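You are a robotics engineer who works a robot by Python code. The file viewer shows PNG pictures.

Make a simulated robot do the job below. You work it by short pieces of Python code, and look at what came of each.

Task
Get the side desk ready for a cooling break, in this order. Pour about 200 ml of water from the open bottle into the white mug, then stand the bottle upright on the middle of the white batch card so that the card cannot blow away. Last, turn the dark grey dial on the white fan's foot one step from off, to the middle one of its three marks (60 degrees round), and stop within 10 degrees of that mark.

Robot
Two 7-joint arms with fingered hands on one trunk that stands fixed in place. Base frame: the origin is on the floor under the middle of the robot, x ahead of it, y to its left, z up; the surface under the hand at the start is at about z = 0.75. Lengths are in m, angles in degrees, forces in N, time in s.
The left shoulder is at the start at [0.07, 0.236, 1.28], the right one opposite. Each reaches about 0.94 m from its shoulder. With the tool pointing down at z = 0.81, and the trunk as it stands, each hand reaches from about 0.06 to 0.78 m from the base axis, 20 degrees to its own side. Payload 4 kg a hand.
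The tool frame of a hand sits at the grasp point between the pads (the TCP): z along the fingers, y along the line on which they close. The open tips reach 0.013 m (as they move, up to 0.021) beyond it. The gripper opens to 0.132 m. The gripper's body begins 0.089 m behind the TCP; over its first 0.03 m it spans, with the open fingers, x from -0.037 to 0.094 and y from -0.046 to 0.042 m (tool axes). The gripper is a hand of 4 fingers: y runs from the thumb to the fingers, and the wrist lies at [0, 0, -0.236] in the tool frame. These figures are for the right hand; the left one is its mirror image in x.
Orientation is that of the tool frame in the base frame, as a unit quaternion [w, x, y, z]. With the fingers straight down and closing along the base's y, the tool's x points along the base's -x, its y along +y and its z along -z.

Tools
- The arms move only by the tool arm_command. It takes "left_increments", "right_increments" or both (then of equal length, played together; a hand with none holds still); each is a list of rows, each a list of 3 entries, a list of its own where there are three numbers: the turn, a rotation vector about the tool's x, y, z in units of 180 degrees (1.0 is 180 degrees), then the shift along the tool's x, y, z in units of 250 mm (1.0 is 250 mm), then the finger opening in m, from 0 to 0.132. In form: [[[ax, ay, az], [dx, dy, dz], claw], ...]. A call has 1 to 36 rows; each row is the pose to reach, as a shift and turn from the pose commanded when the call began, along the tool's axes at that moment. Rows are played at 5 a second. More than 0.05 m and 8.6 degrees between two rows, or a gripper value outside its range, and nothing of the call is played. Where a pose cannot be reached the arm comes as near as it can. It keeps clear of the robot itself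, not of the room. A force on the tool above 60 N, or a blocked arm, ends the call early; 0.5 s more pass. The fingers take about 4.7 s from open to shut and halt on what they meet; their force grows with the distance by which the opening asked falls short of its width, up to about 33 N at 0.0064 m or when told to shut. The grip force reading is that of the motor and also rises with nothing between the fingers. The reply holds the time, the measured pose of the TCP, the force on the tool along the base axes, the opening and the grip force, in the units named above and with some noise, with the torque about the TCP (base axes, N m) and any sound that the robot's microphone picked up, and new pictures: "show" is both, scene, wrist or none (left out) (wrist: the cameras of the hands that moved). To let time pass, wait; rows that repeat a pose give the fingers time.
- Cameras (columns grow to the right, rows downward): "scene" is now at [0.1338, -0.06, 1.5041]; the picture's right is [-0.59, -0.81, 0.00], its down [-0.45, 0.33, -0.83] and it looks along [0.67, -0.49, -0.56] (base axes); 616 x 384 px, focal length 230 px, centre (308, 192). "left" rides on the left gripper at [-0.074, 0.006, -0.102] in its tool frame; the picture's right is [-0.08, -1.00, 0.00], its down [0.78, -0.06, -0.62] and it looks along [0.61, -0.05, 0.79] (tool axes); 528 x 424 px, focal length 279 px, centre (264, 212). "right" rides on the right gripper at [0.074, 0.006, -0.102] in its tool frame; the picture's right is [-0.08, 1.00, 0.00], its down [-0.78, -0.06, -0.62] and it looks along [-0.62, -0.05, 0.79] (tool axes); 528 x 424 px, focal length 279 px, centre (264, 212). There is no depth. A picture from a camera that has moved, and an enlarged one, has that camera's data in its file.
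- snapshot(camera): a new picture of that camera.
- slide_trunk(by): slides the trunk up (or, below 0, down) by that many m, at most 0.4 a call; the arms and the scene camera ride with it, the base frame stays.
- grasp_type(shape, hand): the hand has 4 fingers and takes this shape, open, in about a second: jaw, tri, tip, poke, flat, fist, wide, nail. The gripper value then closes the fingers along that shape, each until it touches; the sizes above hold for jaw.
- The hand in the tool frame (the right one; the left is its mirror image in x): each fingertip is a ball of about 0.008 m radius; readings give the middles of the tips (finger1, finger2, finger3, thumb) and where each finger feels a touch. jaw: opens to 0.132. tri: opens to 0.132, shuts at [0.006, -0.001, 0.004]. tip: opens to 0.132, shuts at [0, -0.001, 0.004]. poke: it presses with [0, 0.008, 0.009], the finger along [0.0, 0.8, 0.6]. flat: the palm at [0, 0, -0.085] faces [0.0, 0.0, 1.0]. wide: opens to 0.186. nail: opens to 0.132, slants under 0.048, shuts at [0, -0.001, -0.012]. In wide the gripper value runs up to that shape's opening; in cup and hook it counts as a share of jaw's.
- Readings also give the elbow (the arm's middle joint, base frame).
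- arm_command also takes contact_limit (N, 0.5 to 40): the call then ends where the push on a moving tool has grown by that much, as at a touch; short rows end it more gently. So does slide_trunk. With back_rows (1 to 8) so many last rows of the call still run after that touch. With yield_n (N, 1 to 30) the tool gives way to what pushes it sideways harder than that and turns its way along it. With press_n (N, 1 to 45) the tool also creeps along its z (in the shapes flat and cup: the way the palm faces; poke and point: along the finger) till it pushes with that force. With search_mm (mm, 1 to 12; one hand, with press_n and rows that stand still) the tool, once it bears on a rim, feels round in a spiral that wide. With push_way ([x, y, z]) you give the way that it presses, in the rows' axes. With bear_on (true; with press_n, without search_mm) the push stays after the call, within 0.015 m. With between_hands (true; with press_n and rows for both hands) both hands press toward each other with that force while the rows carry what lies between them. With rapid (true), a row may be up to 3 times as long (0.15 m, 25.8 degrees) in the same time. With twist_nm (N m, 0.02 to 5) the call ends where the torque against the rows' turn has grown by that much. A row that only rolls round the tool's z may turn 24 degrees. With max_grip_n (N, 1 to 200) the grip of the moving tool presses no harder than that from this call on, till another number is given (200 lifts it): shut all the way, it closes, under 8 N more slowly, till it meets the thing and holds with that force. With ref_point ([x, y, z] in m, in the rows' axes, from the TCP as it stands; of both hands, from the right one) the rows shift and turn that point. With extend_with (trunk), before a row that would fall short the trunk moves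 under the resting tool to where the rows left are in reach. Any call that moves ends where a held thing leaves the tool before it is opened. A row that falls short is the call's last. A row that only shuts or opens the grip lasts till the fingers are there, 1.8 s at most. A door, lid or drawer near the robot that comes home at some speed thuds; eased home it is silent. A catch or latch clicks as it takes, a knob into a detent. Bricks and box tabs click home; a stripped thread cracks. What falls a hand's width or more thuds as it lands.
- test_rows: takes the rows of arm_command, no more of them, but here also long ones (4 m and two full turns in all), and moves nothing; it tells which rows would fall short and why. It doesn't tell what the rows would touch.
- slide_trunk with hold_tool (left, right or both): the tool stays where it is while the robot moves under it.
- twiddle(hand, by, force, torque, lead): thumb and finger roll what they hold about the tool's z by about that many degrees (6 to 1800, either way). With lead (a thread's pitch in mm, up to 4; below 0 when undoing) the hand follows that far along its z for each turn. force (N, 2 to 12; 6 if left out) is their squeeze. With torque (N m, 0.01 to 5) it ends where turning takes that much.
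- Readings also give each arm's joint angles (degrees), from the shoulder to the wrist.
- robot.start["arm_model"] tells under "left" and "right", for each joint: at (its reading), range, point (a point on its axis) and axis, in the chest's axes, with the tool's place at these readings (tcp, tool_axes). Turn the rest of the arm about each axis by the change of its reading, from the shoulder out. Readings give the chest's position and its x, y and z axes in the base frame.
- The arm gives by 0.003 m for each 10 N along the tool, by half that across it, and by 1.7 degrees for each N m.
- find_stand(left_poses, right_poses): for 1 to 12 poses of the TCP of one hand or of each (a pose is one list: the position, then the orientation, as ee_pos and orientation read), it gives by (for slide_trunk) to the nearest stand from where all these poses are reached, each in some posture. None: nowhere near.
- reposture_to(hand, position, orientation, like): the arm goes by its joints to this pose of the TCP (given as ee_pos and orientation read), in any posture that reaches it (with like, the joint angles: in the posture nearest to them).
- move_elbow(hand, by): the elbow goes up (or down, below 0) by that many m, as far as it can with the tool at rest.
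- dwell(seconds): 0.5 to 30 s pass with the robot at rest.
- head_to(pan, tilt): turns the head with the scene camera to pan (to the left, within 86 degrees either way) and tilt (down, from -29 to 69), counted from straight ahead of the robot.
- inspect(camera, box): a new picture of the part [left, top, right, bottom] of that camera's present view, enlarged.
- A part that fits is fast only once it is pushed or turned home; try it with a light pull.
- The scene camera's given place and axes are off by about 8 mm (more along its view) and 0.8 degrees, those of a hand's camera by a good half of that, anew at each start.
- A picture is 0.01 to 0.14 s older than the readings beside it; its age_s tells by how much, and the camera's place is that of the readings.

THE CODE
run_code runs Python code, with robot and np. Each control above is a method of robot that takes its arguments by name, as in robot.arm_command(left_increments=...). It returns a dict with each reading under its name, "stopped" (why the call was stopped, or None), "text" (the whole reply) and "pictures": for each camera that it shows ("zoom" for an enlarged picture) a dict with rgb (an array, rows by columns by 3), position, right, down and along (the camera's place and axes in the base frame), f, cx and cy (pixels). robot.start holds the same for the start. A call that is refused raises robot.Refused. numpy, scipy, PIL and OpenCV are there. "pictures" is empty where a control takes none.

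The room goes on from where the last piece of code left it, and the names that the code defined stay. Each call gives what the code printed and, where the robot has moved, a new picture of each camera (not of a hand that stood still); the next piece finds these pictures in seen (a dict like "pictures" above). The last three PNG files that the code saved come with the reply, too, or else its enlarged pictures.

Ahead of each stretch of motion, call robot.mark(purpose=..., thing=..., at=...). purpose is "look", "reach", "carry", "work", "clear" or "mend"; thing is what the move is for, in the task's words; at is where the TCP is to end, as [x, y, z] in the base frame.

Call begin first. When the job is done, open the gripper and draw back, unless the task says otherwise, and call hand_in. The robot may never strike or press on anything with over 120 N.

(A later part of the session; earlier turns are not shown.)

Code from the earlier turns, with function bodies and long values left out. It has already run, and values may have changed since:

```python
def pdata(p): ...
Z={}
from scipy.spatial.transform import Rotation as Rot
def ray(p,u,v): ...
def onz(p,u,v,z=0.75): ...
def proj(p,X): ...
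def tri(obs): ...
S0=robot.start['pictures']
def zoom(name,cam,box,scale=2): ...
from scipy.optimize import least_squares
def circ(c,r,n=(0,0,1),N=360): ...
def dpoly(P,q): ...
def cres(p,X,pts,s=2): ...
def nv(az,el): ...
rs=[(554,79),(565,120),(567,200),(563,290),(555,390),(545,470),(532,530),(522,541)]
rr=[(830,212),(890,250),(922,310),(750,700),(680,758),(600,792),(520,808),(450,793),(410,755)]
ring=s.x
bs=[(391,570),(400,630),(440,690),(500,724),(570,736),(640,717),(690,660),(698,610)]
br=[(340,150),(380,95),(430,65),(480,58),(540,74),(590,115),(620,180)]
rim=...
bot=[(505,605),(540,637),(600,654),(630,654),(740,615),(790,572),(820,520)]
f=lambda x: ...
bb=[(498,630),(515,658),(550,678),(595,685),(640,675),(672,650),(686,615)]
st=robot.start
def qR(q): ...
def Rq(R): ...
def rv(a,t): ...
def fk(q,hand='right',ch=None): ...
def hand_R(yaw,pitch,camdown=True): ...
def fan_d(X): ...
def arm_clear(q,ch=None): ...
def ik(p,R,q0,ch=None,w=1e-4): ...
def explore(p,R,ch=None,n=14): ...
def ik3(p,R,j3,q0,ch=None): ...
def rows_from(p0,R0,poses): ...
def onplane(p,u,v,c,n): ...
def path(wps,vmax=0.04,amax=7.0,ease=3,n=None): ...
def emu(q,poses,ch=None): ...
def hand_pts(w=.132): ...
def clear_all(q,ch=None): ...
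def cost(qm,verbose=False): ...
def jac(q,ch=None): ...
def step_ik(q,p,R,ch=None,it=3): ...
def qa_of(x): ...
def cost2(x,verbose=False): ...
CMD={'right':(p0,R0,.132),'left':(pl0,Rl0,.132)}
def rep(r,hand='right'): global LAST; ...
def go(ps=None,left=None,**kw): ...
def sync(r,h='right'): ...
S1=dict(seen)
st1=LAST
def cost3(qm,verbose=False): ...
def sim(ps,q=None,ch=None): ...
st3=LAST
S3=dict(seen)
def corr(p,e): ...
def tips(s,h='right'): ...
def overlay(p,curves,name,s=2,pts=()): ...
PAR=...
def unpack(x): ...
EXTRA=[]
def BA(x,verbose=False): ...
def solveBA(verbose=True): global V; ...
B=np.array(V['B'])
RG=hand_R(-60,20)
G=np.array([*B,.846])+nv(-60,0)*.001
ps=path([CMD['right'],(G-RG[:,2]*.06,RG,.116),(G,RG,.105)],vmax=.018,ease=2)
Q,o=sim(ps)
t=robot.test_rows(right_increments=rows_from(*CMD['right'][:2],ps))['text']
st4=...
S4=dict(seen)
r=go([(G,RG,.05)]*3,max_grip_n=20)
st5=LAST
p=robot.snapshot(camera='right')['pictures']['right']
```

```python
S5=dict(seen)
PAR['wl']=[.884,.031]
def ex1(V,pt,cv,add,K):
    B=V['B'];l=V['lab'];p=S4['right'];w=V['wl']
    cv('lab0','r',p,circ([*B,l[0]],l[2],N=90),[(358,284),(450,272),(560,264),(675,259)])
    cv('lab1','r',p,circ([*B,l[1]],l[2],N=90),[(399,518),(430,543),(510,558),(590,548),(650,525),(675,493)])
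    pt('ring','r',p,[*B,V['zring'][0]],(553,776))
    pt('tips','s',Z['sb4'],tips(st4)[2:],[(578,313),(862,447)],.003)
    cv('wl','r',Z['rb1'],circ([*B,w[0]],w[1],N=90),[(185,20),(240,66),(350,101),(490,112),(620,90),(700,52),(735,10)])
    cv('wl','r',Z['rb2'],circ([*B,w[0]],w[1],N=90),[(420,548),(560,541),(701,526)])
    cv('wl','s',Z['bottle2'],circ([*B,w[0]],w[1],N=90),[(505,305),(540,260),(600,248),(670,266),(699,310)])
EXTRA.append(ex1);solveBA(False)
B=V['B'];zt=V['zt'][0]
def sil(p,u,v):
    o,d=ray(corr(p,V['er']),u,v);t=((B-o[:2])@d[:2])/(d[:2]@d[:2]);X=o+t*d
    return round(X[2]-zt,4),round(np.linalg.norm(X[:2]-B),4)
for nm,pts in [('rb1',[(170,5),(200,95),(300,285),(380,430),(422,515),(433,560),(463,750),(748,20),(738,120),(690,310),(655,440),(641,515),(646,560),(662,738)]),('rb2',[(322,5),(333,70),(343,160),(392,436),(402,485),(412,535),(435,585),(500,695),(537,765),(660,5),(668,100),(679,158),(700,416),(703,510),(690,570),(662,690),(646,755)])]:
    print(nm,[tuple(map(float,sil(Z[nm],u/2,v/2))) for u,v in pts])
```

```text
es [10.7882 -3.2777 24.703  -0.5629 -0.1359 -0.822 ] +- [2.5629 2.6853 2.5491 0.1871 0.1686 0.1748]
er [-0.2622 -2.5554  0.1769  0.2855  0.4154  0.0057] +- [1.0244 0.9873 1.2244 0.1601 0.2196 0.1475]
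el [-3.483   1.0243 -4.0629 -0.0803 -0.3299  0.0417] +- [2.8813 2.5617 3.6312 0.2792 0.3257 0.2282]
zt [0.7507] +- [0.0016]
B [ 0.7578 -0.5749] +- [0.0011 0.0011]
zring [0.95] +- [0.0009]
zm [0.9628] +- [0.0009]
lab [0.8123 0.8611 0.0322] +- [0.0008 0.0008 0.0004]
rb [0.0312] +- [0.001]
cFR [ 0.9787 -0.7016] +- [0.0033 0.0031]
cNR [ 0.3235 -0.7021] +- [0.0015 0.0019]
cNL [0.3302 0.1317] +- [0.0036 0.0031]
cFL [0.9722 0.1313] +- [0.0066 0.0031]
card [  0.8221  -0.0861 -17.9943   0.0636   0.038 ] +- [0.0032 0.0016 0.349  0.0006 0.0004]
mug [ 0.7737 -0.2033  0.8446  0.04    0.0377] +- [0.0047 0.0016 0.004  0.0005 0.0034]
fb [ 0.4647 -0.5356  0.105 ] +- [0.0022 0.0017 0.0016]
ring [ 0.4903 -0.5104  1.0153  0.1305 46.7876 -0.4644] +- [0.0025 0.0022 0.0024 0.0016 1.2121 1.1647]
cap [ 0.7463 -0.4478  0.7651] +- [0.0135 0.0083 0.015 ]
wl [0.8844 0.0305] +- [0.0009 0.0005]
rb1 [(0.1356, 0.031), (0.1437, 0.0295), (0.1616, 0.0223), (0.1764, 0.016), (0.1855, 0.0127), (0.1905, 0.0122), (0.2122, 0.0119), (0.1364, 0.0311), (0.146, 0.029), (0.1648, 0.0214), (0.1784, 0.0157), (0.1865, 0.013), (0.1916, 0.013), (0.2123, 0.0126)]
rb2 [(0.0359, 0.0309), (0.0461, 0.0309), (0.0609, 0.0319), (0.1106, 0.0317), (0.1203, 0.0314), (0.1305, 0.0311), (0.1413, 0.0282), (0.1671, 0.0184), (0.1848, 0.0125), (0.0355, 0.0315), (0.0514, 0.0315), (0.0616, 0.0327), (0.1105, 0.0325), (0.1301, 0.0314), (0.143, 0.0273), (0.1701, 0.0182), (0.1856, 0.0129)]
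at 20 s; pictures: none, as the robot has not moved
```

```python
HH=[0.001,.008,.135,.144,.186,.192,.212];RR=[.026,.0308,.0308,.0285,.0122,.0108,.0108]
hs=np.linspace(.001,.212,800);rsn=np.interp(hs,HH,RR)
def vol(th,head=0):
    th=np.radians(th);lev=.212*np.cos(th)-.0108*np.sin(th)+head
    s=np.clip((lev-hs*np.cos(th))/np.sin(th)/rsn,-1,1)
    return (rsn**2*(np.pi/2+np.arcsin(s)+s*np.sqrt(1-s*s))).sum()*(hs[1]-hs[0])*1e6
V0=(np.pi*rsn**2)[hs<.1337].sum()*(hs[1]-hs[0])*1e6;print('V0',V0)
print([(t,round(vol(t))) for t in range(70,92)])
Pg=np.array(st5['right_ee_pos']);Rg=qR(st5['right_orientation'])
AXT=Rg.T@[0,0,1.];BOT=Rg.T@(np.array([*B,zt])-Pg)+[0,-.003,0];print(AXT,BOT)
MUG=np.array(V['mug'][:3]);DP=nv(-120,0);HA=np.cross([0,0,1.],DP)
def upright(yaw):
    R=hand_R(yaw,20);a=R@AXT;c=np.cross(a,[0,0,1.]);return Rot.from_rotvec(c/np.linalg.norm(c)*np.arcsin(np.linalg.norm(c))).as_matrix()@R
def pour_pose(th,up,back=.012):
    T=rv(HA,np.radians(th));R=T@upright(-50)
    lip=MUG+[0,0,up]-DP*back
    mouth=lip-T@DP*.0108
    return mouth-R@(BOT+AXT*.212),R,.05
wps=[CMD['right'],(G+[0,.004,.04],RG,.05),([.785,-.40,.965],upright(-42),.05),([.80,-.22,.99],rv(HA,np.radians(12))@upright(-28),.05),([.822,-.125,.955],rv(HA,np.radians(40))@upright(-40),.05),pour_pose(65,.085)]
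ps=path(wps,vmax=.028,amax=4.5,ease=3)
Q,o=sim(ps);print(len(ps))
def mug_clear(p,R):
    X=np.vstack([circ(p+R@(BOT+AXT*h),np.interp(h,HH,RR)+(.0015 if h<.19 else .006),R@AXT,24) for h in np.linspace(0,.212,30)]);r=np.zeros(len(X))
    H=hand_pts(.056);X=np.vstack([X,p+H[:,:3]@R.T]);r=np.r_[r,H[:,3]]
    return (np.hypot(np.linalg.norm(X[:,:2]-MUG[:2],axis=1)-.038,np.maximum(X[:,2]-MUG[2]+.002,0))-.002-r).min()
for (p,R,w),q,c in zip(ps,Q,o): print(p.round(3),round(np.degrees(np.arccos(min(1,(R@AXT)[2])))),q.round(),c[[0,2]].round(3),mug_clear(p,R).round(3))
pp=[pour_pose(*a) for a in [(65,.085),(70,.05),(75,.03),(80,.026),(86,.024)]]
Q2,o2=sim(pp,Q[-1]);print(Q2.round(),o2[:,2],[mug_clear(p,R) for p,R,w in pp],pp[-1][0])
print(robot.test_rows(right_increments=rows_from(*CMD['right'][:2],ps+pp[-2:]))['text'])
```

```text
V0 392.67575426883366
[(70, 452), (71, 447), (72, 441), (73, 435), (74, 427), (75, 419), (76, 409), (77, 397), (78, 384), (79, 368), (80, 349), (81, 329), (82, 308), (83, 286), (84, 264), (85, 241), (86, 218), (87, 196), (88, 173), (89, 151), (90, 129), (91, 109)]
[-0.9383  0.003  -0.3457] [ 0.0885 -0.0039  0.0321]
31
[ 0.759 -0.576  0.854] 0 [ 43.  11.  -4.  48.  53. -29. -84.] [0.056 0.041] 0.201
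[ 0.759 -0.575  0.869] 0 [ 43.  11.  -5.  50.  55. -31. -86.] [0.055 0.057] 0.203
[ 0.759 -0.572  0.887] 0 [ 43.  11.  -5.  53.  56. -33. -89.] [0.054 0.074] 0.201
[ 0.76  -0.562  0.903] 0 [ 43.  11.  -6.  56.  58. -35. -91.] [0.057 0.091] 0.194
[ 0.763 -0.543  0.918] 0 [ 43.  10.  -7.  60.  59. -37. -94.] [0.065 0.106] 0.18
[ 0.767 -0.518  0.931] 1 [ 42.   9.  -9.  64.  61. -39. -98.] [0.077 0.119] 0.162
[ 0.772 -0.488  0.942] 1 [  42.    8.  -10.   67.   62.  -40. -100.] [0.089 0.13 ] 0.143
[ 0.777 -0.456  0.951] 1 [  41.    7.  -12.   71.   62.  -42. -103.] [0.102 0.129] 0.125
[ 0.782 -0.426  0.959] 0 [  40.    5.  -13.   74.   62.  -43. -105.] [0.113 0.125] 0.11
[ 0.785 -0.398  0.965] 0 [  39.    4.  -14.   77.   62.  -44. -106.] [0.123 0.121] 0.101
[ 0.788 -0.37   0.971] 1 [  39.    3.  -15.   79.   61.  -45. -106.] [0.134 0.117] 0.094
[ 0.79  -0.341  0.976] 2 [  38.    2.  -16.   81.   60.  -46. -106.] [0.145 0.114] 0.081
[ 0.792 -0.31   0.981] 4 [  38.    0.  -17.   83.   59.  -46. -106.] [0.157 0.112] 0.06
[ 0.794 -0.281  0.985] 5 [  37.   -2.  -18.   84.   58.  -46. -105.] [0.168 0.112] 0.049
[ 0.796 -0.254  0.988] 8 [  37.   -4.  -19.   84.   58.  -46. -103.] [0.179 0.112] 0.048
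[ 0.799 -0.231  0.99 ] 10 [  37.   -6.  -19.   84.   57.  -45. -101.] [0.189 0.113] 0.047
[ 0.801 -0.212  0.99 ] 14 [ 37.  -8. -19.  83.  57. -44. -98.] [0.2   0.115] 0.047
[ 0.804 -0.194  0.988] 17 [ 38. -10. -19.  81.  57. -42. -95.] [0.211 0.118] 0.044
[ 0.808 -0.178  0.984] 21 [ 38. -12. -19.  79.  57. -39. -91.] [0.222 0.123] 0.041
[ 0.811 -0.162  0.978] 25 [ 39. -15. -18.  76.  58. -37. -87.] [0.231 0.129] 0.045
[ 0.814 -0.149  0.972] 29 [ 40. -17. -17.  72.  58. -34. -82.] [0.239 0.135] 0.053
[ 0.818 -0.137  0.965] 34 [ 41. -19. -16.  69.  58. -32. -77.] [0.246 0.142] 0.065
[ 0.821 -0.128  0.958] 38 [ 42. -21. -14.  67.  58. -30. -72.] [0.252 0.149] 0.073
[ 0.824 -0.121  0.951] 42 [ 42. -22. -13.  64.  57. -29. -67.] [0.257 0.141] 0.078
[ 0.826 -0.114  0.942] 47 [ 43. -24. -11.  63.  56. -28. -63.] [0.261 0.129] 0.073
[ 0.829 -0.108  0.933] 51 [ 43. -25.  -9.  61.  54. -27. -58.] [0.264 0.116] 0.069
[ 0.832 -0.103  0.922] 55 [ 43. -25.  -7.  60.  52. -26. -54.] [0.267 0.103] 0.066
[ 0.834 -0.099  0.911] 59 [ 42. -26.  -5.  59.  50. -25. -50.] [0.269 0.089] 0.064
[ 0.836 -0.097  0.902] 62 [ 42. -26.  -4.  59.  48. -24. -46.] [0.271 0.079] 0.056
[ 0.837 -0.096  0.896] 64 [ 42. -26.  -3.  58.  47. -24. -44.] [0.271 0.072] 0.05
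[ 0.838 -0.096  0.892] 65 [ 42. -26.  -2.  58.  47. -24. -43.] [0.272 0.068] 0.047
[[ 42. -26.  -2.  58.  47. -24. -43.]
 [ 39. -26.   0.  58.  41. -21. -37.]
 [ 37. -26.   2.  59.  37. -19. -32.]
 [ 36. -27.   3.  62.  33. -19. -29.]
 [ 34. -27.   5.  65.  29. -19. -25.]] [0.0682 0.0409 0.0294 0.0345 0.0443] [np.float64(0.04714003171374483), np.float64(0.026799596603910264), np.float64(0.01552030068114167), np.float64(0.01522521768913247), np.float64(0.016639013465540094)] [ 0.8405 -0.091   0.8744]
every row is in reach
right fingertips at the last pose, as now bent (base frame): [[0.859, -0.072, 0.906], [0.854, -0.095, 0.904], [0.85, -0.117, 0.902], [0.829, -0.086, 0.837]]
at 20 s; pictures: scene
```

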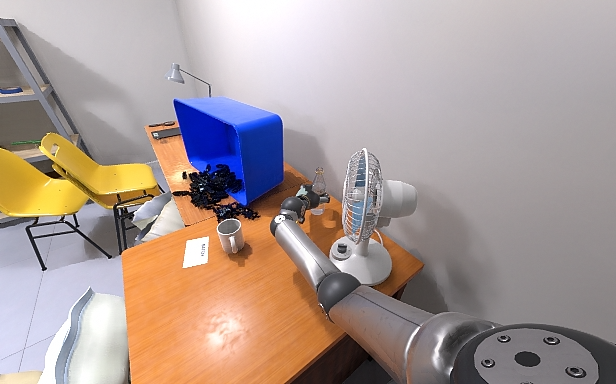

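```python
DP=nv(-113,0);HA=np.cross([0,0,1.],DP);YAW0=-43
def pour_pose(th,up,back=.012):
    T=rv(HA,np.radians(th));R=T@upright(YAW0)
    lip=MUG+[0,0,up]-DP*back
    mouth=lip-T@DP*.0108
    return mouth-R@(BOT+AXT*.212),R,.05
wps=[CMD['right'],(G+[0,.004,.04],RG,.05),([.78,-.40,.965],upright(-40),.05),([.793,-.22,.985],rv(HA,np.radians(12))@upright(-25),.05),([.81,-.13,.955],rv(HA,np.radians(38))@upright(-34),.05),pour_pose(62,.09)]
ps=path(wps,vmax=.027,amax=4.2,ease=4)
Q,o=sim(ps);print(len(ps),Q[-1].round(),o.min(0),min(mug_clear(p,R) for p,R,w in ps))
t=robot.test_rows(right_increments=rows_from(*CMD['right'][:2],ps))['text'];print(t)
if t.startswith('every'):
    robot.mark(purpose='carry',thing='open bottle to the white mug',at=ps[-1][0].tolist());go(ps);st6=LAST
    print(LAST['right_fingertips'])
def bottle_curves(s):
    p=np.array(s['right_ee_pos']);R=qR(s['right_orientation'])
    return [circ(p+R@(BOT+AXT*h),r,R@AXT,60) for h,r in [(.003,.0312),(.0616,.0322),(.1104,.0322),(.1993,.016),(.212,.0125)]]
p=robot.snapshot(camera='right')['pictures']['right'];Z['r6']=p
overlay(corr(p,V['er']),bottle_curves(LAST)+[circ(MUG,.04)],'ov')
p=robot.inspect(camera='scene',box=[160,185,270,260])['pictures']['zoom'];Z['s6']=p
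overlay(corr(p,V['es']),bottle_curves(LAST)+[circ(MUG,.04)],'ov2')
```

```text
32 [ 36. -26.  -3.  68.  42. -29. -51.] [0.0545 0.0888 0.0397 0.233 ] 0.03498667093471741
every row is in reach
right fingertips at the last pose, as now bent (base frame): [[0.844, -0.06, 0.91], [0.842, -0.082, 0.917], [0.84, -0.104, 0.924], [0.805, -0.101, 0.858]]
right err mm [-1.3  1.   0.7] deg [-0.16 -0.02  0.03]
t 27.1 stop None pos [0.8219, -0.09, 0.8923] F [0.3, 0.0, -4.1] M [-0.08, 0.04, -0.01] w 0.0544 20.1 q [37.1, -11.6, -25.8, 68.5, 45.8, -42.8, -29.6] elb [0.2954, -0.1509, 0.9298] chest [0.0052, 0.0011, 1.1798]
    right_touch [[0.0229, 0.0277, 0.0032], [-0.0001, 0.0266, 0.0046], [-0.0228, 0.0254, 0.0041], [-0.0003, -0.0331, 0.0037]]
    right joints allow a turn about the tool's z of [10.0, -330.0]
[[0.0229, 0.0329, 0.0054], [0.0, 0.0321, 0.0052], [-0.0232, 0.0315, 0.0045], [0.0003, -0.0397, 0.0028]]
at 27 s; pictures: scene, right, ov.png, ov2.png
```

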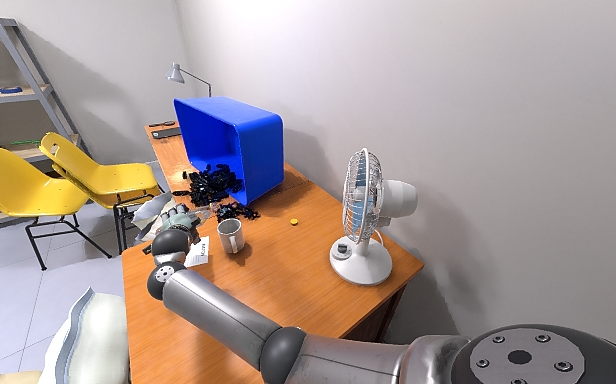

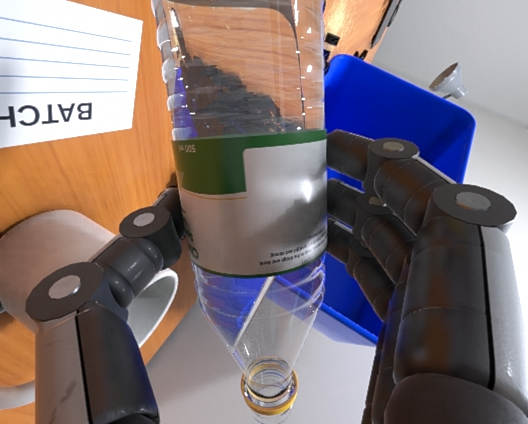

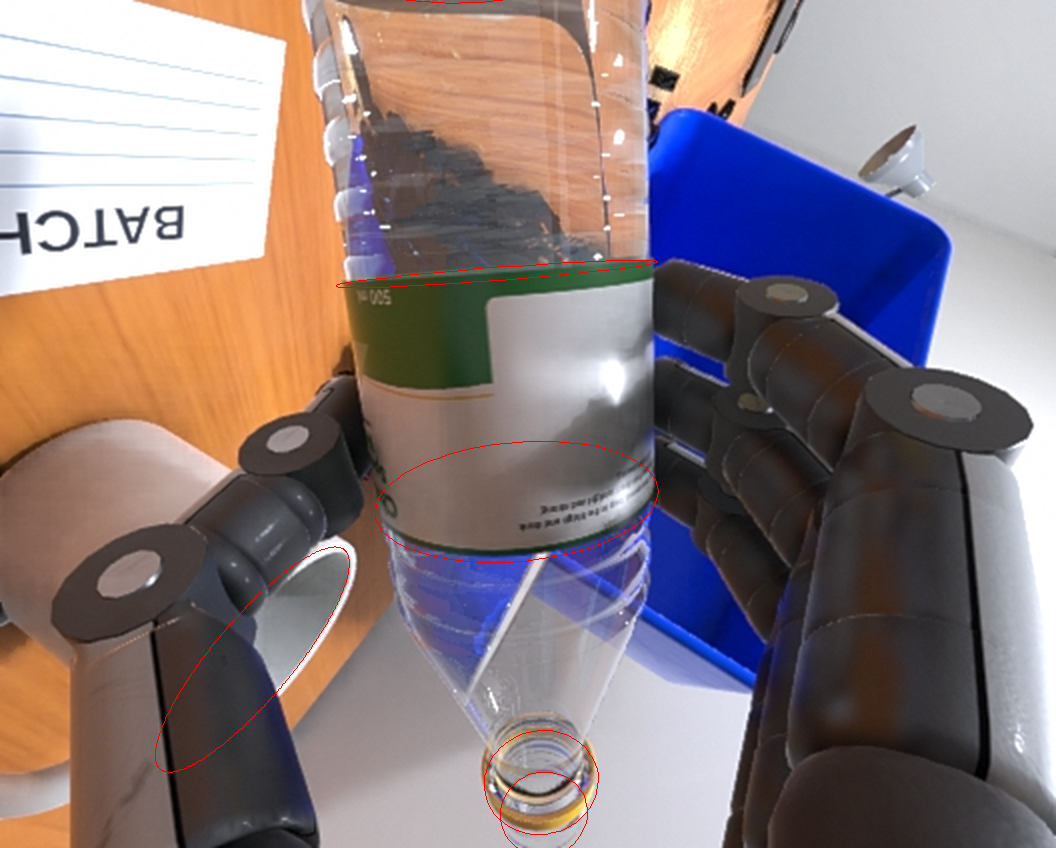

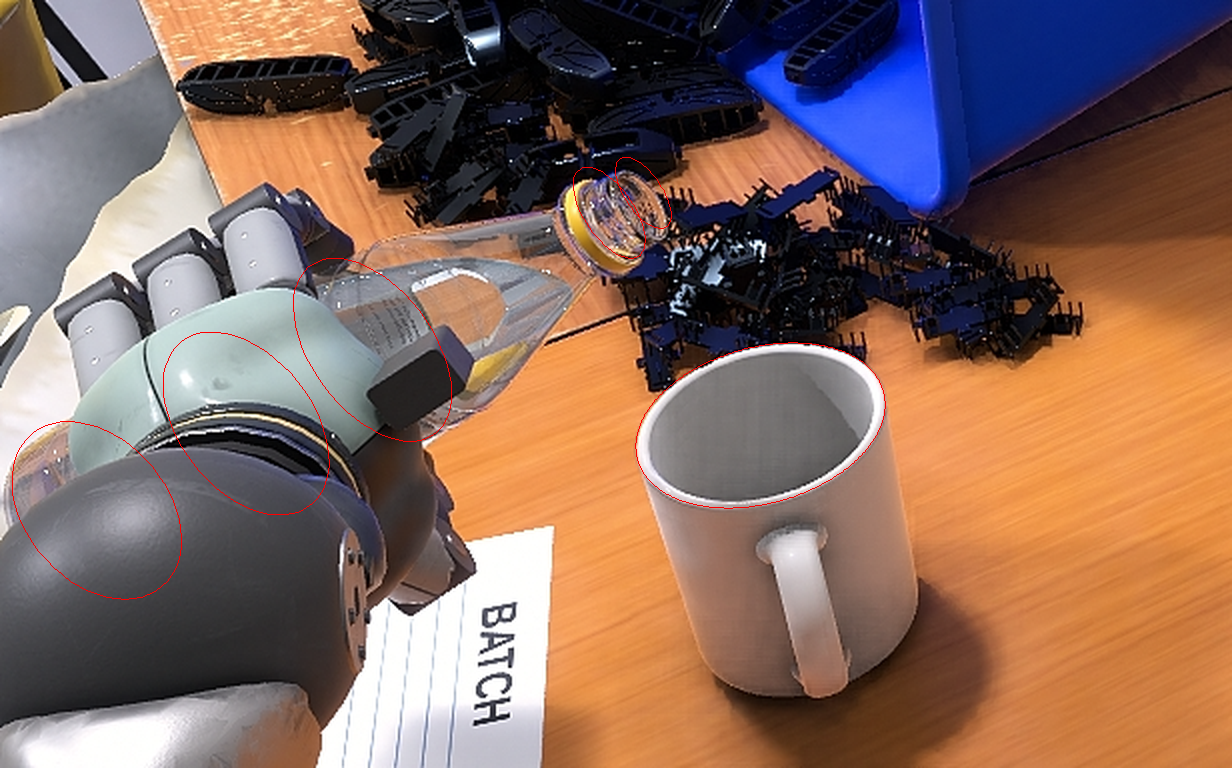

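```python
robot.mark(purpose='work',thing='pour water from the bottle into the white mug',at=pour_pose(87,.025,.008)[0].tolist())
r=rep(robot.dwell(seconds=1.0));W0=np.array(r['right_mean force'])
def upf(th): return float(np.interp(th,[62,68,73,77,82,90],[.09,.06,.041,.032,.027,.025]))
def pp(th): return pour_pose(th,upf(th),float(np.interp(th,[62,75],[.012,.008])))
ths=[62.8,64.3,66.2,68.2,70.2,72,73.7,75.2,76.5,77.7,78.8,79.8,80.7,81.6,82.4,83.1,83.7,84]+[84]*10
r=go([pp(t) for t in ths]);st7=LAST
print('poured by weight',(np.array(r['right_mean force'])-W0)/9.81*1000)
def look(tag):
    p=robot.snapshot(camera='right')['pictures']['right'];Z['r'+tag]=p
    overlay(corr(p,V['er']),[circ(MUG,.04)],'ov')
    rr_=robot.inspect(camera='scene',box=[195,205,265,258]);p=rr_['pictures']['zoom'];Z['s'+tag]=p;print(rr_['text'][:200])
    overlay(corr(p,V['es']),[],'ov2')
look('7')
```

```text
t 28.1 stop None pos [0.8219, -0.0901, 0.8923] F [0.3, 0.6, -3.9] M [-0.06, 0.04, -0.01] w 0.0544 20.0 q [37.1, -11.6, -25.8, 68.5, 45.8, -42.8, -29.6] elb [0.2954, -0.1509, 0.9298] chest [0.0052, 0.0011, 1.1798]
    left_mean force [0.31, -0.13, 0.07]
    right_mean force [0.0, -0.05, -4.11]
    right_touch [[0.0231, 0.0277, 0.0042], [-0.0002, 0.0263, 0.005], [-0.023, 0.0256, 0.0046], [-0.0003, -0.0331, 0.0046]]
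right err mm [-1.8  1.1  0.8] deg [-0.09  0.22 -0.02]
t 33.8 stop None pos [0.823, -0.0862, 0.8735] F [0.3, -0.6, -3.1] M [0.0, 0.02, 0.0] w 0.0537 20.3 q [29.4, -11.2, -17.4, 74.0, 27.9, -34.1, -7.0] elb [0.2619, -0.1589, 0.898] chest [0.005, 0.001, 1.1799]
    left_mean force [-0.23, 0.12, 0.19]
    right_mean force [0.14, 0.31, -3.61]
    right_touch [[0.0228, 0.0264, 0.0053], [0.0003, 0.0259, 0.0048], [-0.0233, 0.0248, 0.0037], [-0.0001, -0.0338, 0.0035]]
    right joints allow a turn about the tool's z of [0.0, -340.0]
poured by weight [14.2712 36.6972 50.9684]
7.25 times; it has an f, cx and cy of its own
at 35 s; pictures: scene, right, ov.png, ov2.png
```

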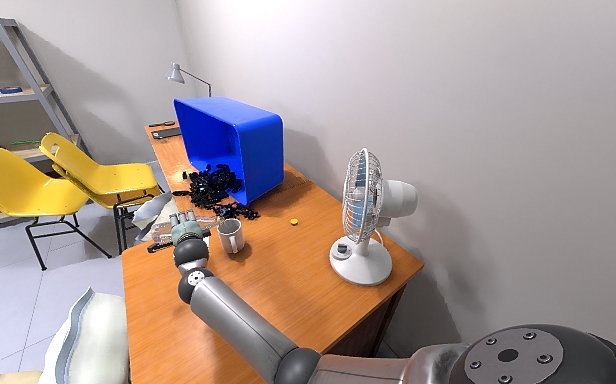

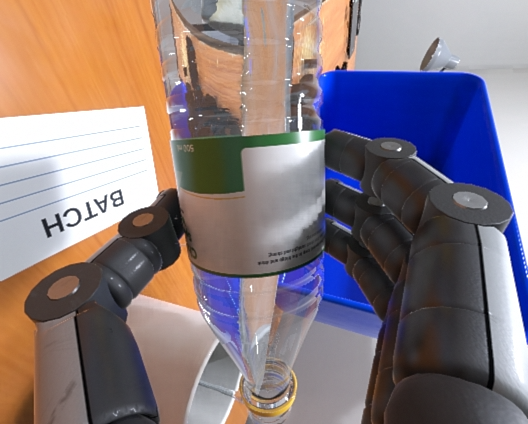

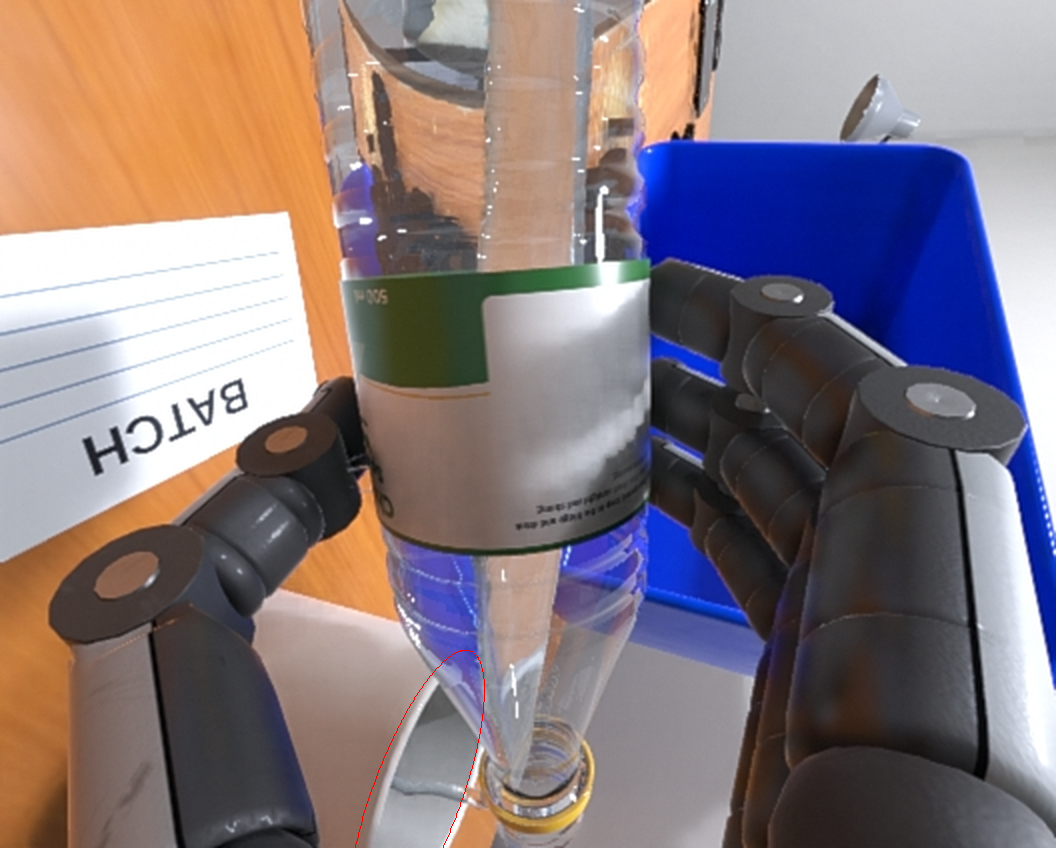

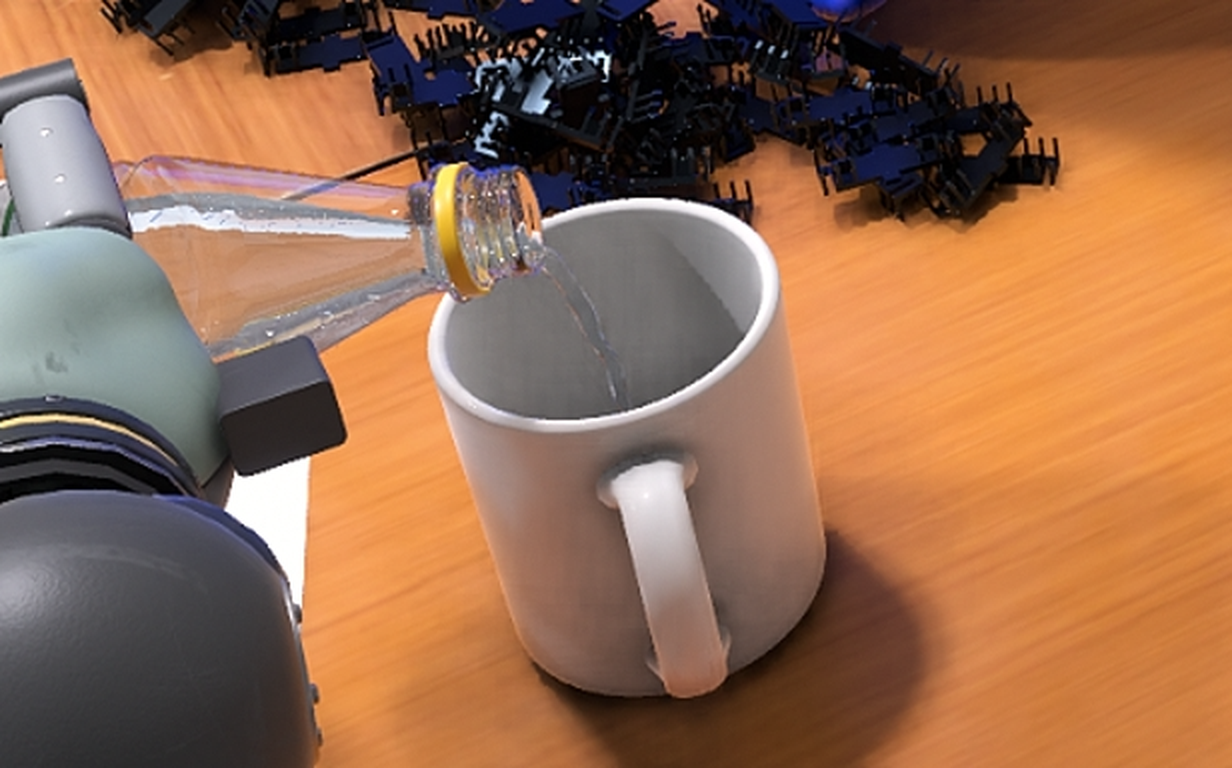

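```python
r=go([pp(t) for t in [84.5,85.3,86.1,86.9,87.6,88]+[88]*12]);st8=LAST
print('poured by weight',(np.array(r['right_mean force'])-W0)/9.81*1000)
def look(tag):
    rr_=robot.inspect(camera='scene',box=[200,208,258,250]);p=rr_['pictures']['zoom'];Z['s'+tag]=p;print({k:v for k,v in rr_.items() if k!='pictures'})
    p2=robot.snapshot(camera='right')['pictures']['right'];Z['r'+tag]=p2
    overlay(corr(p2,V['er']),[],'ov');overlay(corr(p,V['es']),[],'ov2')
look('8')
```

```text
right err mm [-2.2  1.5  0.4] deg [-0.03  0.1   0.03]
t 41.7 stop None pos [0.8224, -0.0862, 0.8804] F [-0.4, -0.8, -2.9] M [-0.04, -0.02, 0.01] w 0.0537 19.8 q [28.3, -11.5, -15.4, 75.9, 25.0, -33.2, -4.1] elb [0.2576, -0.1595, 0.8963] chest [0.0048, 0.001, 1.1799]
    left_mean force [0.06, -0.02, 0.02]
    right_mean force [-0.09, 0.04, -2.65]
    right_touch [[0.0238, 0.027, 0.0048], [-0.0006, 0.0258, 0.0049], [-0.0225, 0.0243, 0.0031], [-0.0005, -0.0335, 0.0039]]
    right joints allow a turn about the tool's z of [0.0, -340.0]
poured by weight [ -9.1743   9.1743 148.8277]
{'stopped': None, 'text': '9.14 times; it has an f, cx and cy of its own', '9.14 times; it has an f, cx and cy of its own': ''}
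at 42 s; pictures: scene, right, ov.png, ov2.png
```

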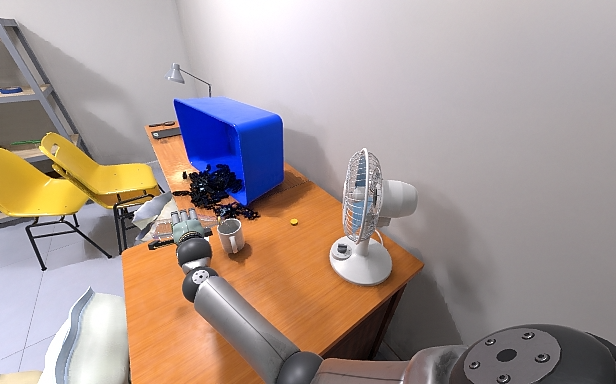

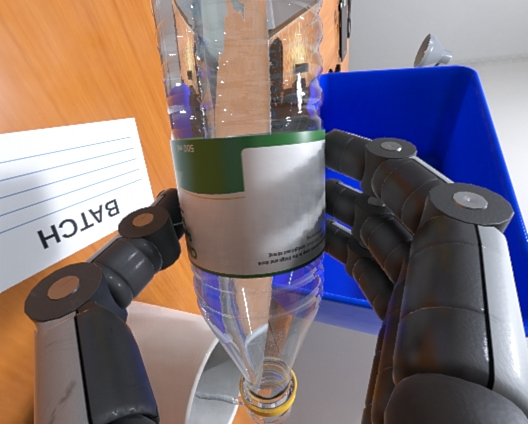

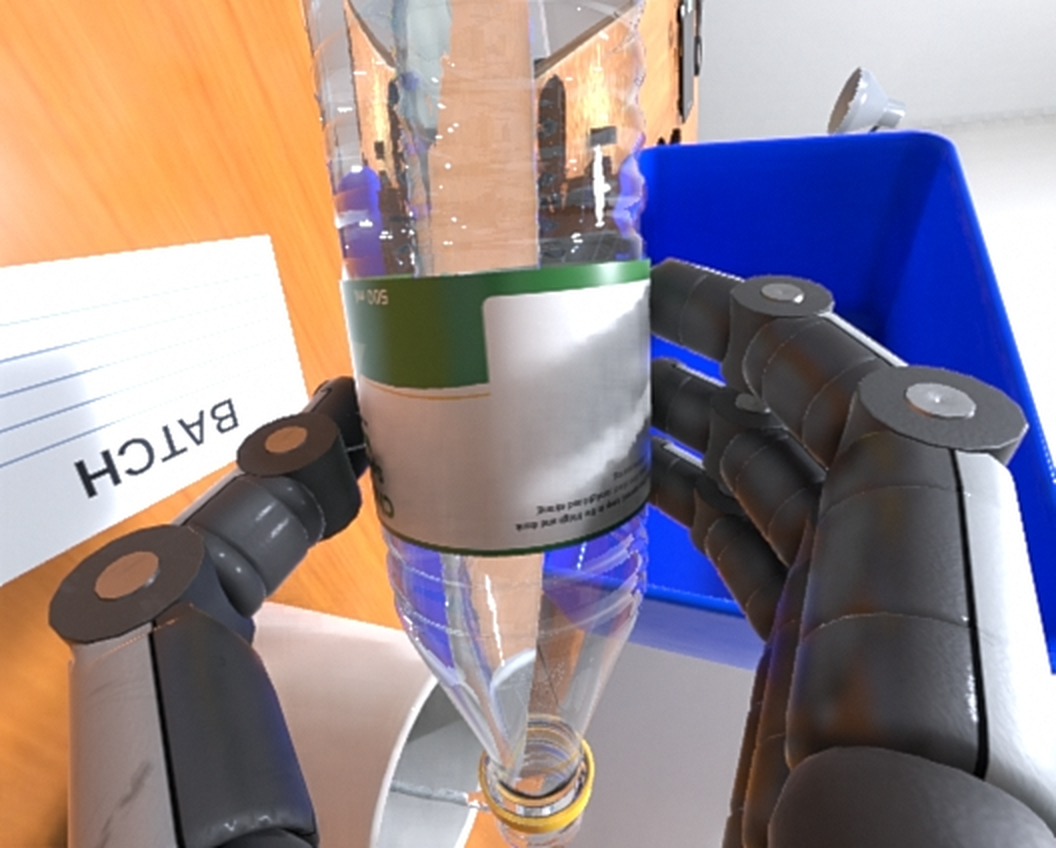

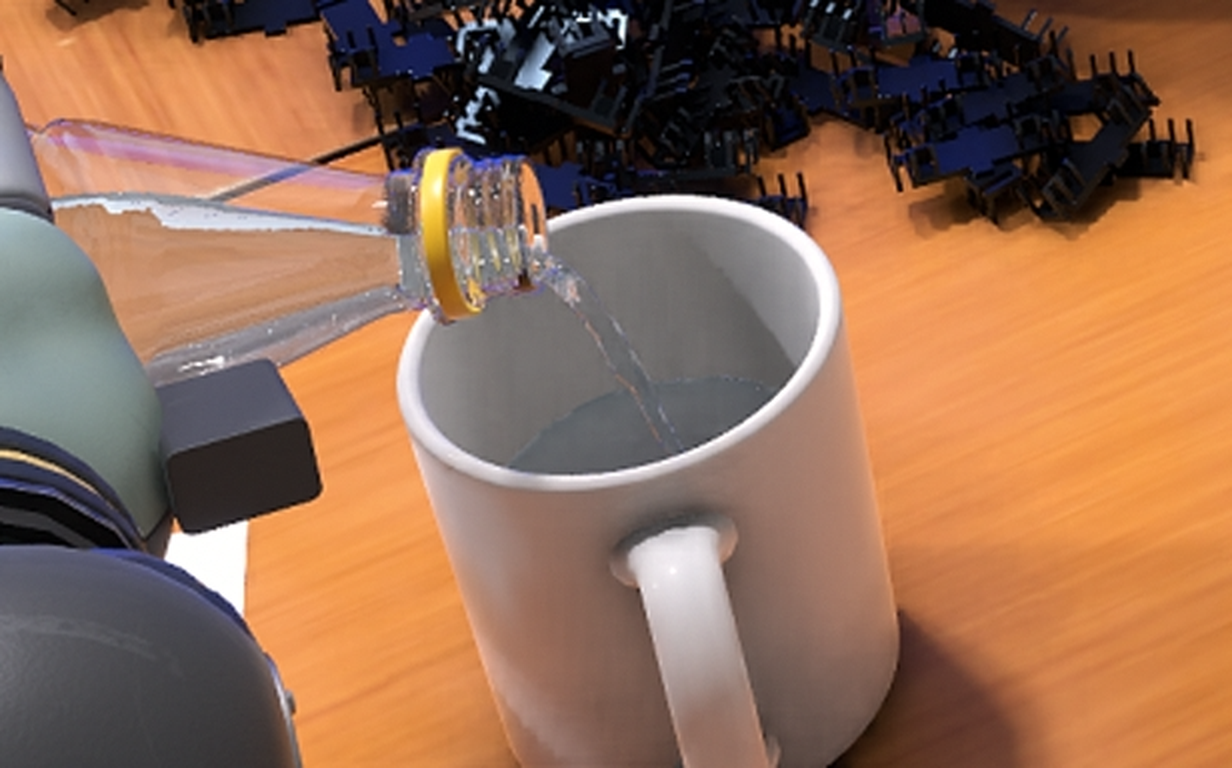

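```python
from scipy.ndimage import map_coordinates, gaussian_filter
look('9')
pc_=corr(Z['s8'],V['es'])
outer=[(397,382),(425,305),(560,213),(670,195),(760,208),(820,250),(840,300),(815,375),(740,444),(650,480),(570,490),(480,474),(420,436)]
inner=[(418,382),(440,325),(570,224),(670,208),(750,221),(803,258),(820,305),(795,375),(730,430),(650,463),(570,474),(490,461),(437,425)]
so=least_squares(lambda x:cres(pc_,circ([x[0],x[1],MUG[2]],x[2]),outer),[*MUG[:2],.04]);si=least_squares(lambda x:cres(pc_,circ([x[0],x[1],MUG[2]],x[2]),inner),[*MUG[:2],.036]);print(so.x,si.x)
MC=si.x[:2];RI=si.x[2]
sw=least_squares(lambda x:cres(pc_,circ([*MC,x[0]],RI),[(512,465),(550,426),(600,398),(640,385),(720,377),(775,388)]),[.8]);print(sw.x,np.round(sw.fun,1))
def level(p):
    pc_=corr(p,V['es']);im=p['rgb'].astype(float);g=gaussian_filter(im[...,2]-im[...,0],.7)
    zs=np.arange(.790,.825,.00025);a=np.radians(np.linspace(-5,30,60));o=[]
    for z in zs:
        uv=proj(pc_,np.c_[MC[0]+RI*np.cos(a),MC[1]+RI*np.sin(a),np.full(len(a),z)]);o.append(np.mean(map_coordinates(g,[uv[:,1]-.5,uv[:,0]-.5],order=1)))
    o=np.array(o);d=o[:-6]-o[6:];i=d.argmax();return zs[i+3],d[i]
for k in ('s8','s9'):
    z,c=level(Z[k]);print(k,z,c,(z-zt-.007)*np.pi*RI**2*1e6)
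```

```text
{'stopped': None, 'text': '9.14 times; it has an f, cx and cy of its own', '9.14 times; it has an f, cx and cy of its own': ''}
[ 0.7731 -0.2034  0.0399] [ 0.7729 -0.2035  0.036 ]
[0.7997] [-5.7  0.1  2.   2.1  1.3 -0.8]
s8 0.8002499999999989 8.175998176939705 173.31167279294098
s9 0.8062499999999982 10.055981437380487 197.7425364062859
at 46 s; pictures: ov.png, ov2.png
```

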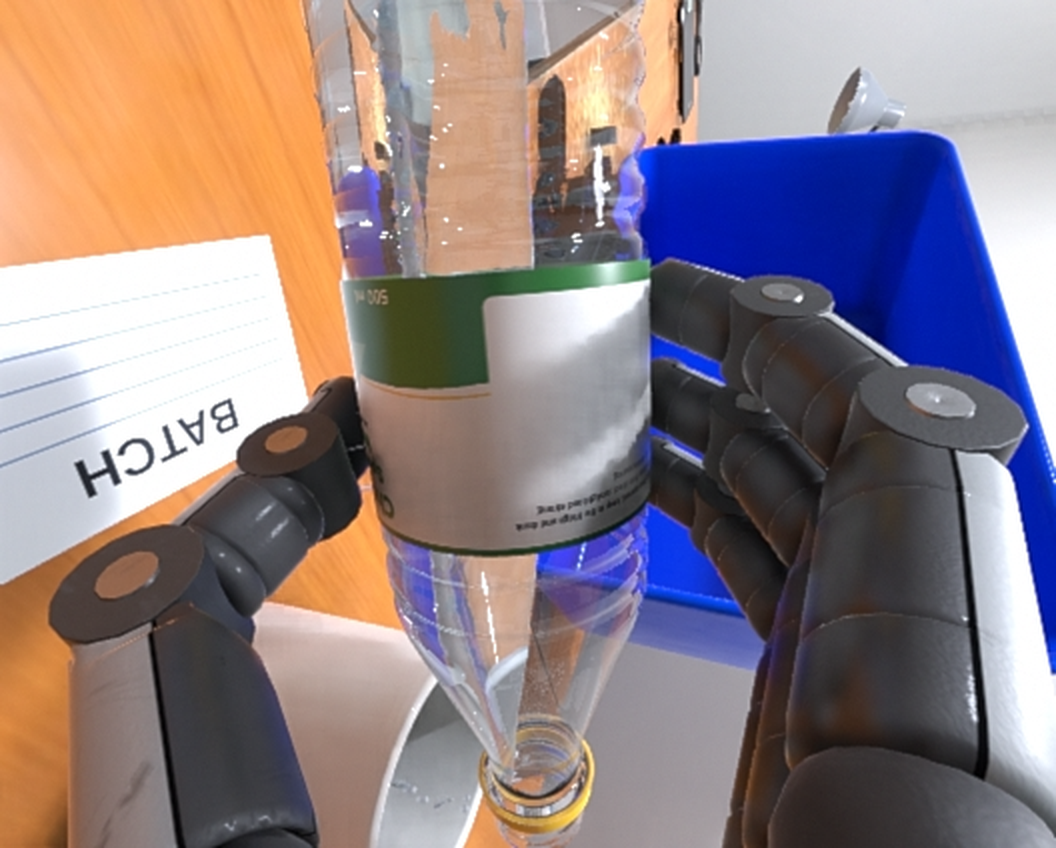

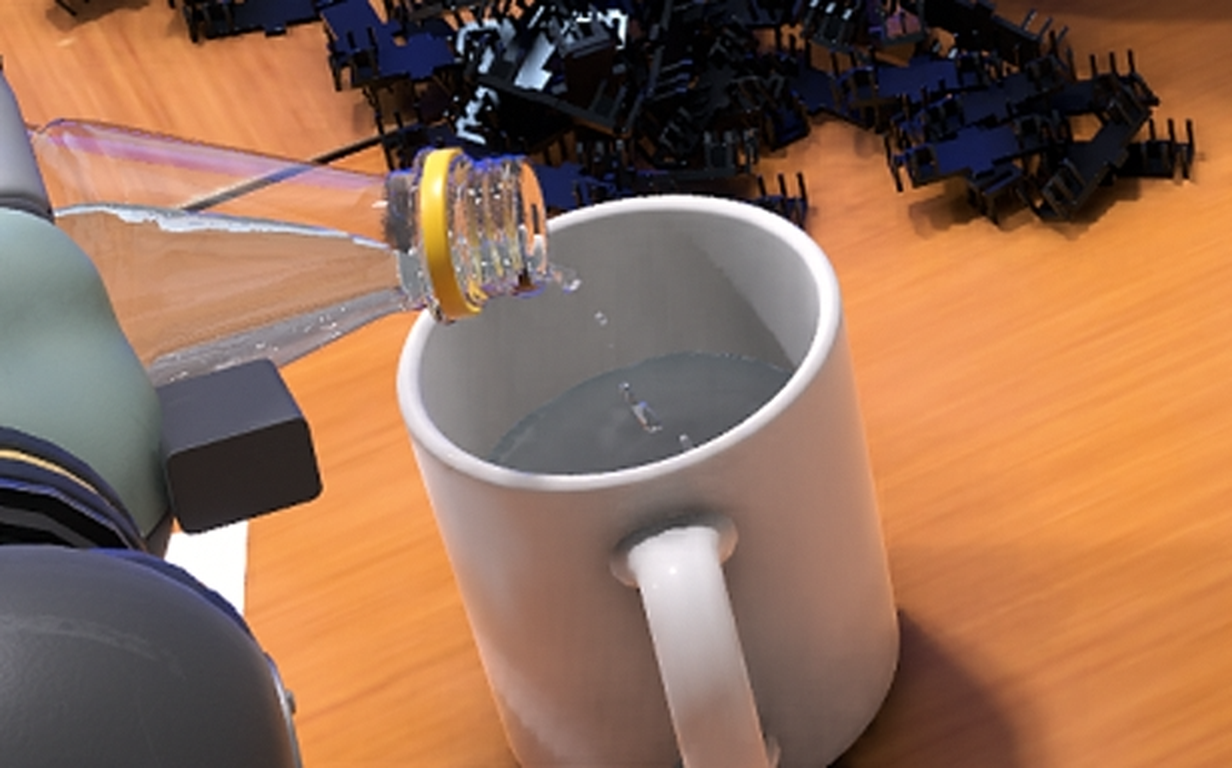

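```python
r=rep(robot.dwell(seconds=2.0));st9=LAST
look('10');z,c=level(Z['s10']);print(z,c,(z-zt-.007)*np.pi*RI**2*1e6)
def bvol(p,s,pts):
    P=np.array(s['right_ee_pos']);R=qR(s['right_orientation']);b=P+R@(BOT+[0,-.001,0]);a=R@AXT;out=[]
    for u,v in pts:
        o,d=ray(corr(p,V['er']),u/2,v/2);oo=o-b;oo=oo-a*(oo@a);dd=d-a*(d@a)
        t=np.roots([dd@dd,2*oo@dd,oo@oo-.031**2]).real.min();lev=(o+t*d)[2]-b[2]
        th=np.arccos(a[2]);s_=np.clip((lev-hs*np.cos(th))/np.sin(th)/rsn,-1,1)
        out.append(round((rsn**2*(np.pi/2+np.arcsin(s_)+s_*np.sqrt(1-s_*s_))).sum()*(hs[1]-hs[0])*1e6))
    return out
print(bvol(Z['r7'],st7,[(578,20),(573,260),(558,560)]),bvol(Z['r8'],st8,[(531,20),(539,260),(543,560)]),bvol(Z['r9'],st8,[(522,20),(532,260),(533,560)]))
```

```text
t 51.2 stop None pos [0.8223, -0.0862, 0.8805] F [-0.1, 0.0, -2.4] M [-0.06, 0.0, 0.0] w 0.0537 19.6 q [28.3, -11.5, -15.4, 75.9, 25.0, -33.2, -4.1] elb [0.2576, -0.1595, 0.8963] chest [0.0047, 0.001, 1.1799]
    left_mean force [0.15, 0.09, -0.23]
    right_mean force [-0.09, -0.12, -2.12]
    right_touch [[0.0234, 0.0264, 0.0052], [-0.0002, 0.0257, 0.0056], [-0.0228, 0.025, 0.0042], [0.0, -0.0335, 0.0042]]
{'stopped': None, 'text': '9.14 times; it has an f, cx and cy of its own', '9.14 times; it has an f, cx and cy of its own': ''}
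0.8097499999999979 10.26815768662262 211.9938735140704
[434, 447, 456] [426, 428, 424] [419, 422, 412]
at 52 s; pictures: scene, ov.png, ov2.png
```

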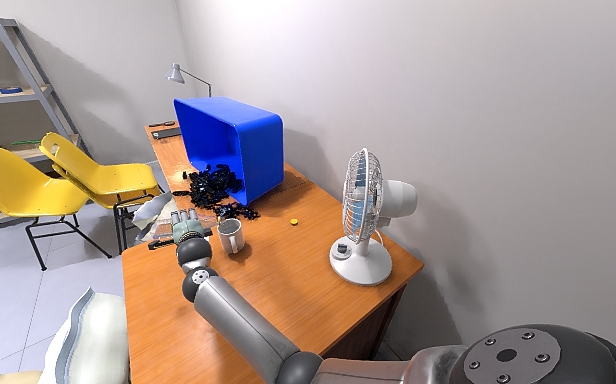

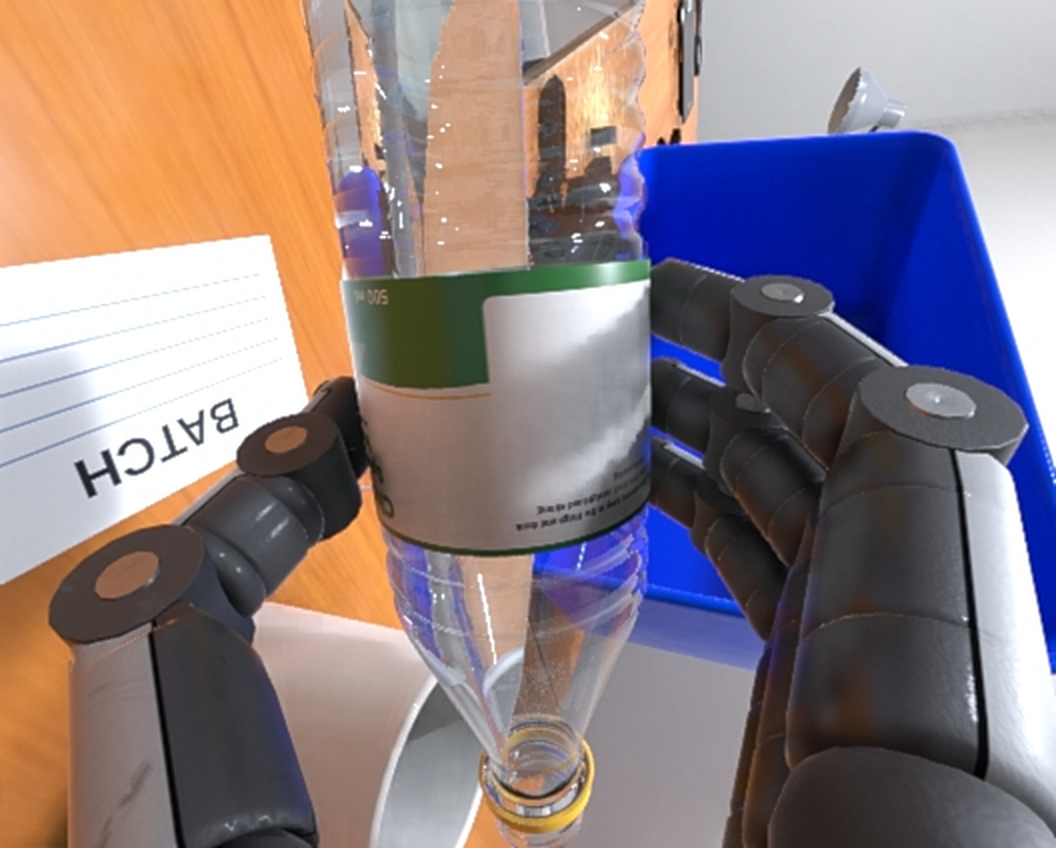

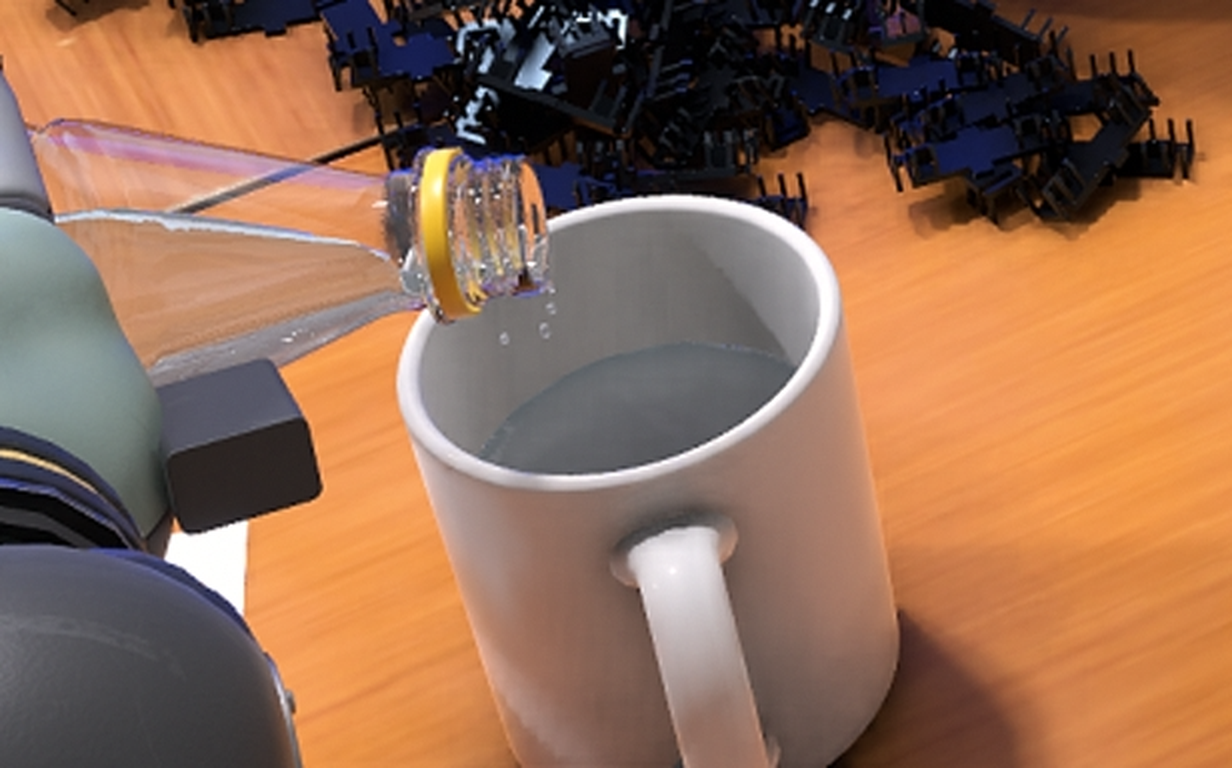

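```python
CARD=np.array([*V['card'][:2],zt+.0005]);RU=upright(-15);PU=CARD-RU@BOT
back=[pp(t) for t in (87,85,82,78.5,74.5,70,65)]
w1=(np.array([.823,-.087,.89]),rv(HA,np.radians(35))@upright(-30),.05)
rest=path([back[-1],w1,(PU+[0,0,.014],RU,.05)],ease=0,n=60)
idx=[4,9,14,19,24,29,34,39,44,48,52,55,57,58,59]
ps=back+[rest[i] for i in idx]
mc=min(mug_clear(p,R) for p,R,w in ps[::2]);low=min((p+R@BOT)[2]-.032*np.sqrt(max(0,1-(R@AXT)[2]**2)) for p,R,w in ps)
t=robot.test_rows(right_increments=rows_from(*CMD['right'][:2],ps))['text'];print(t,mc,low)
if not(t.startswith('every') and mc>.01 and low>zt+.008): ps=back
robot.mark(purpose='carry',thing='bottle onto the white batch card',at=PU.tolist());go(ps);st11=LAST
p=robot.snapshot(camera='right')['pictures']['right'];Z['r11']=p
overlay(corr(p,V['er']),bottle_curves(LAST)+[circ(MUG,.04)],'ov')
p=robot.inspect(camera='scene',box=[150,185,280,275])['pictures']['zoom'];Z['s11']=p
overlay(corr(p,V['es']),bottle_curves(LAST)+[circ(MUG,.04)],'ov2')
```

```text
every row is in reach
right fingertips at the last pose, as now bent (base frame): [[0.827, -0.049, 0.836], [0.835, -0.052, 0.858], [0.842, -0.055, 0.88], [0.814, -0.121, 0.858]] 0.01581668331102347 0.7651862140911347
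right err mm [-2.3  2.6  1.6] deg [0.18 0.06 0.25]
t 60.0 stop None pos [0.8213, -0.0802, 0.8609] F [1.8, 0.2, -2.1] M [0.02, 0.05, -0.04] w 0.054 19.2 q [43.7, 2.0, -55.6, 62.4, 44.5, -48.8, -62.8] elb [0.3212, -0.2224, 0.9417] chest [0.005, 0.0008, 1.1799]
    right_touch [[0.0229, 0.0264, 0.0053], [0.0, 0.0265, 0.004], [-0.0229, 0.0254, 0.0035], [0.0006, -0.0344, 0.0034]]
    right joints allow a turn about the tool's z of [80.0, -270.0]
at 60 s; pictures: scene, right, ov.png, ov2.png
```

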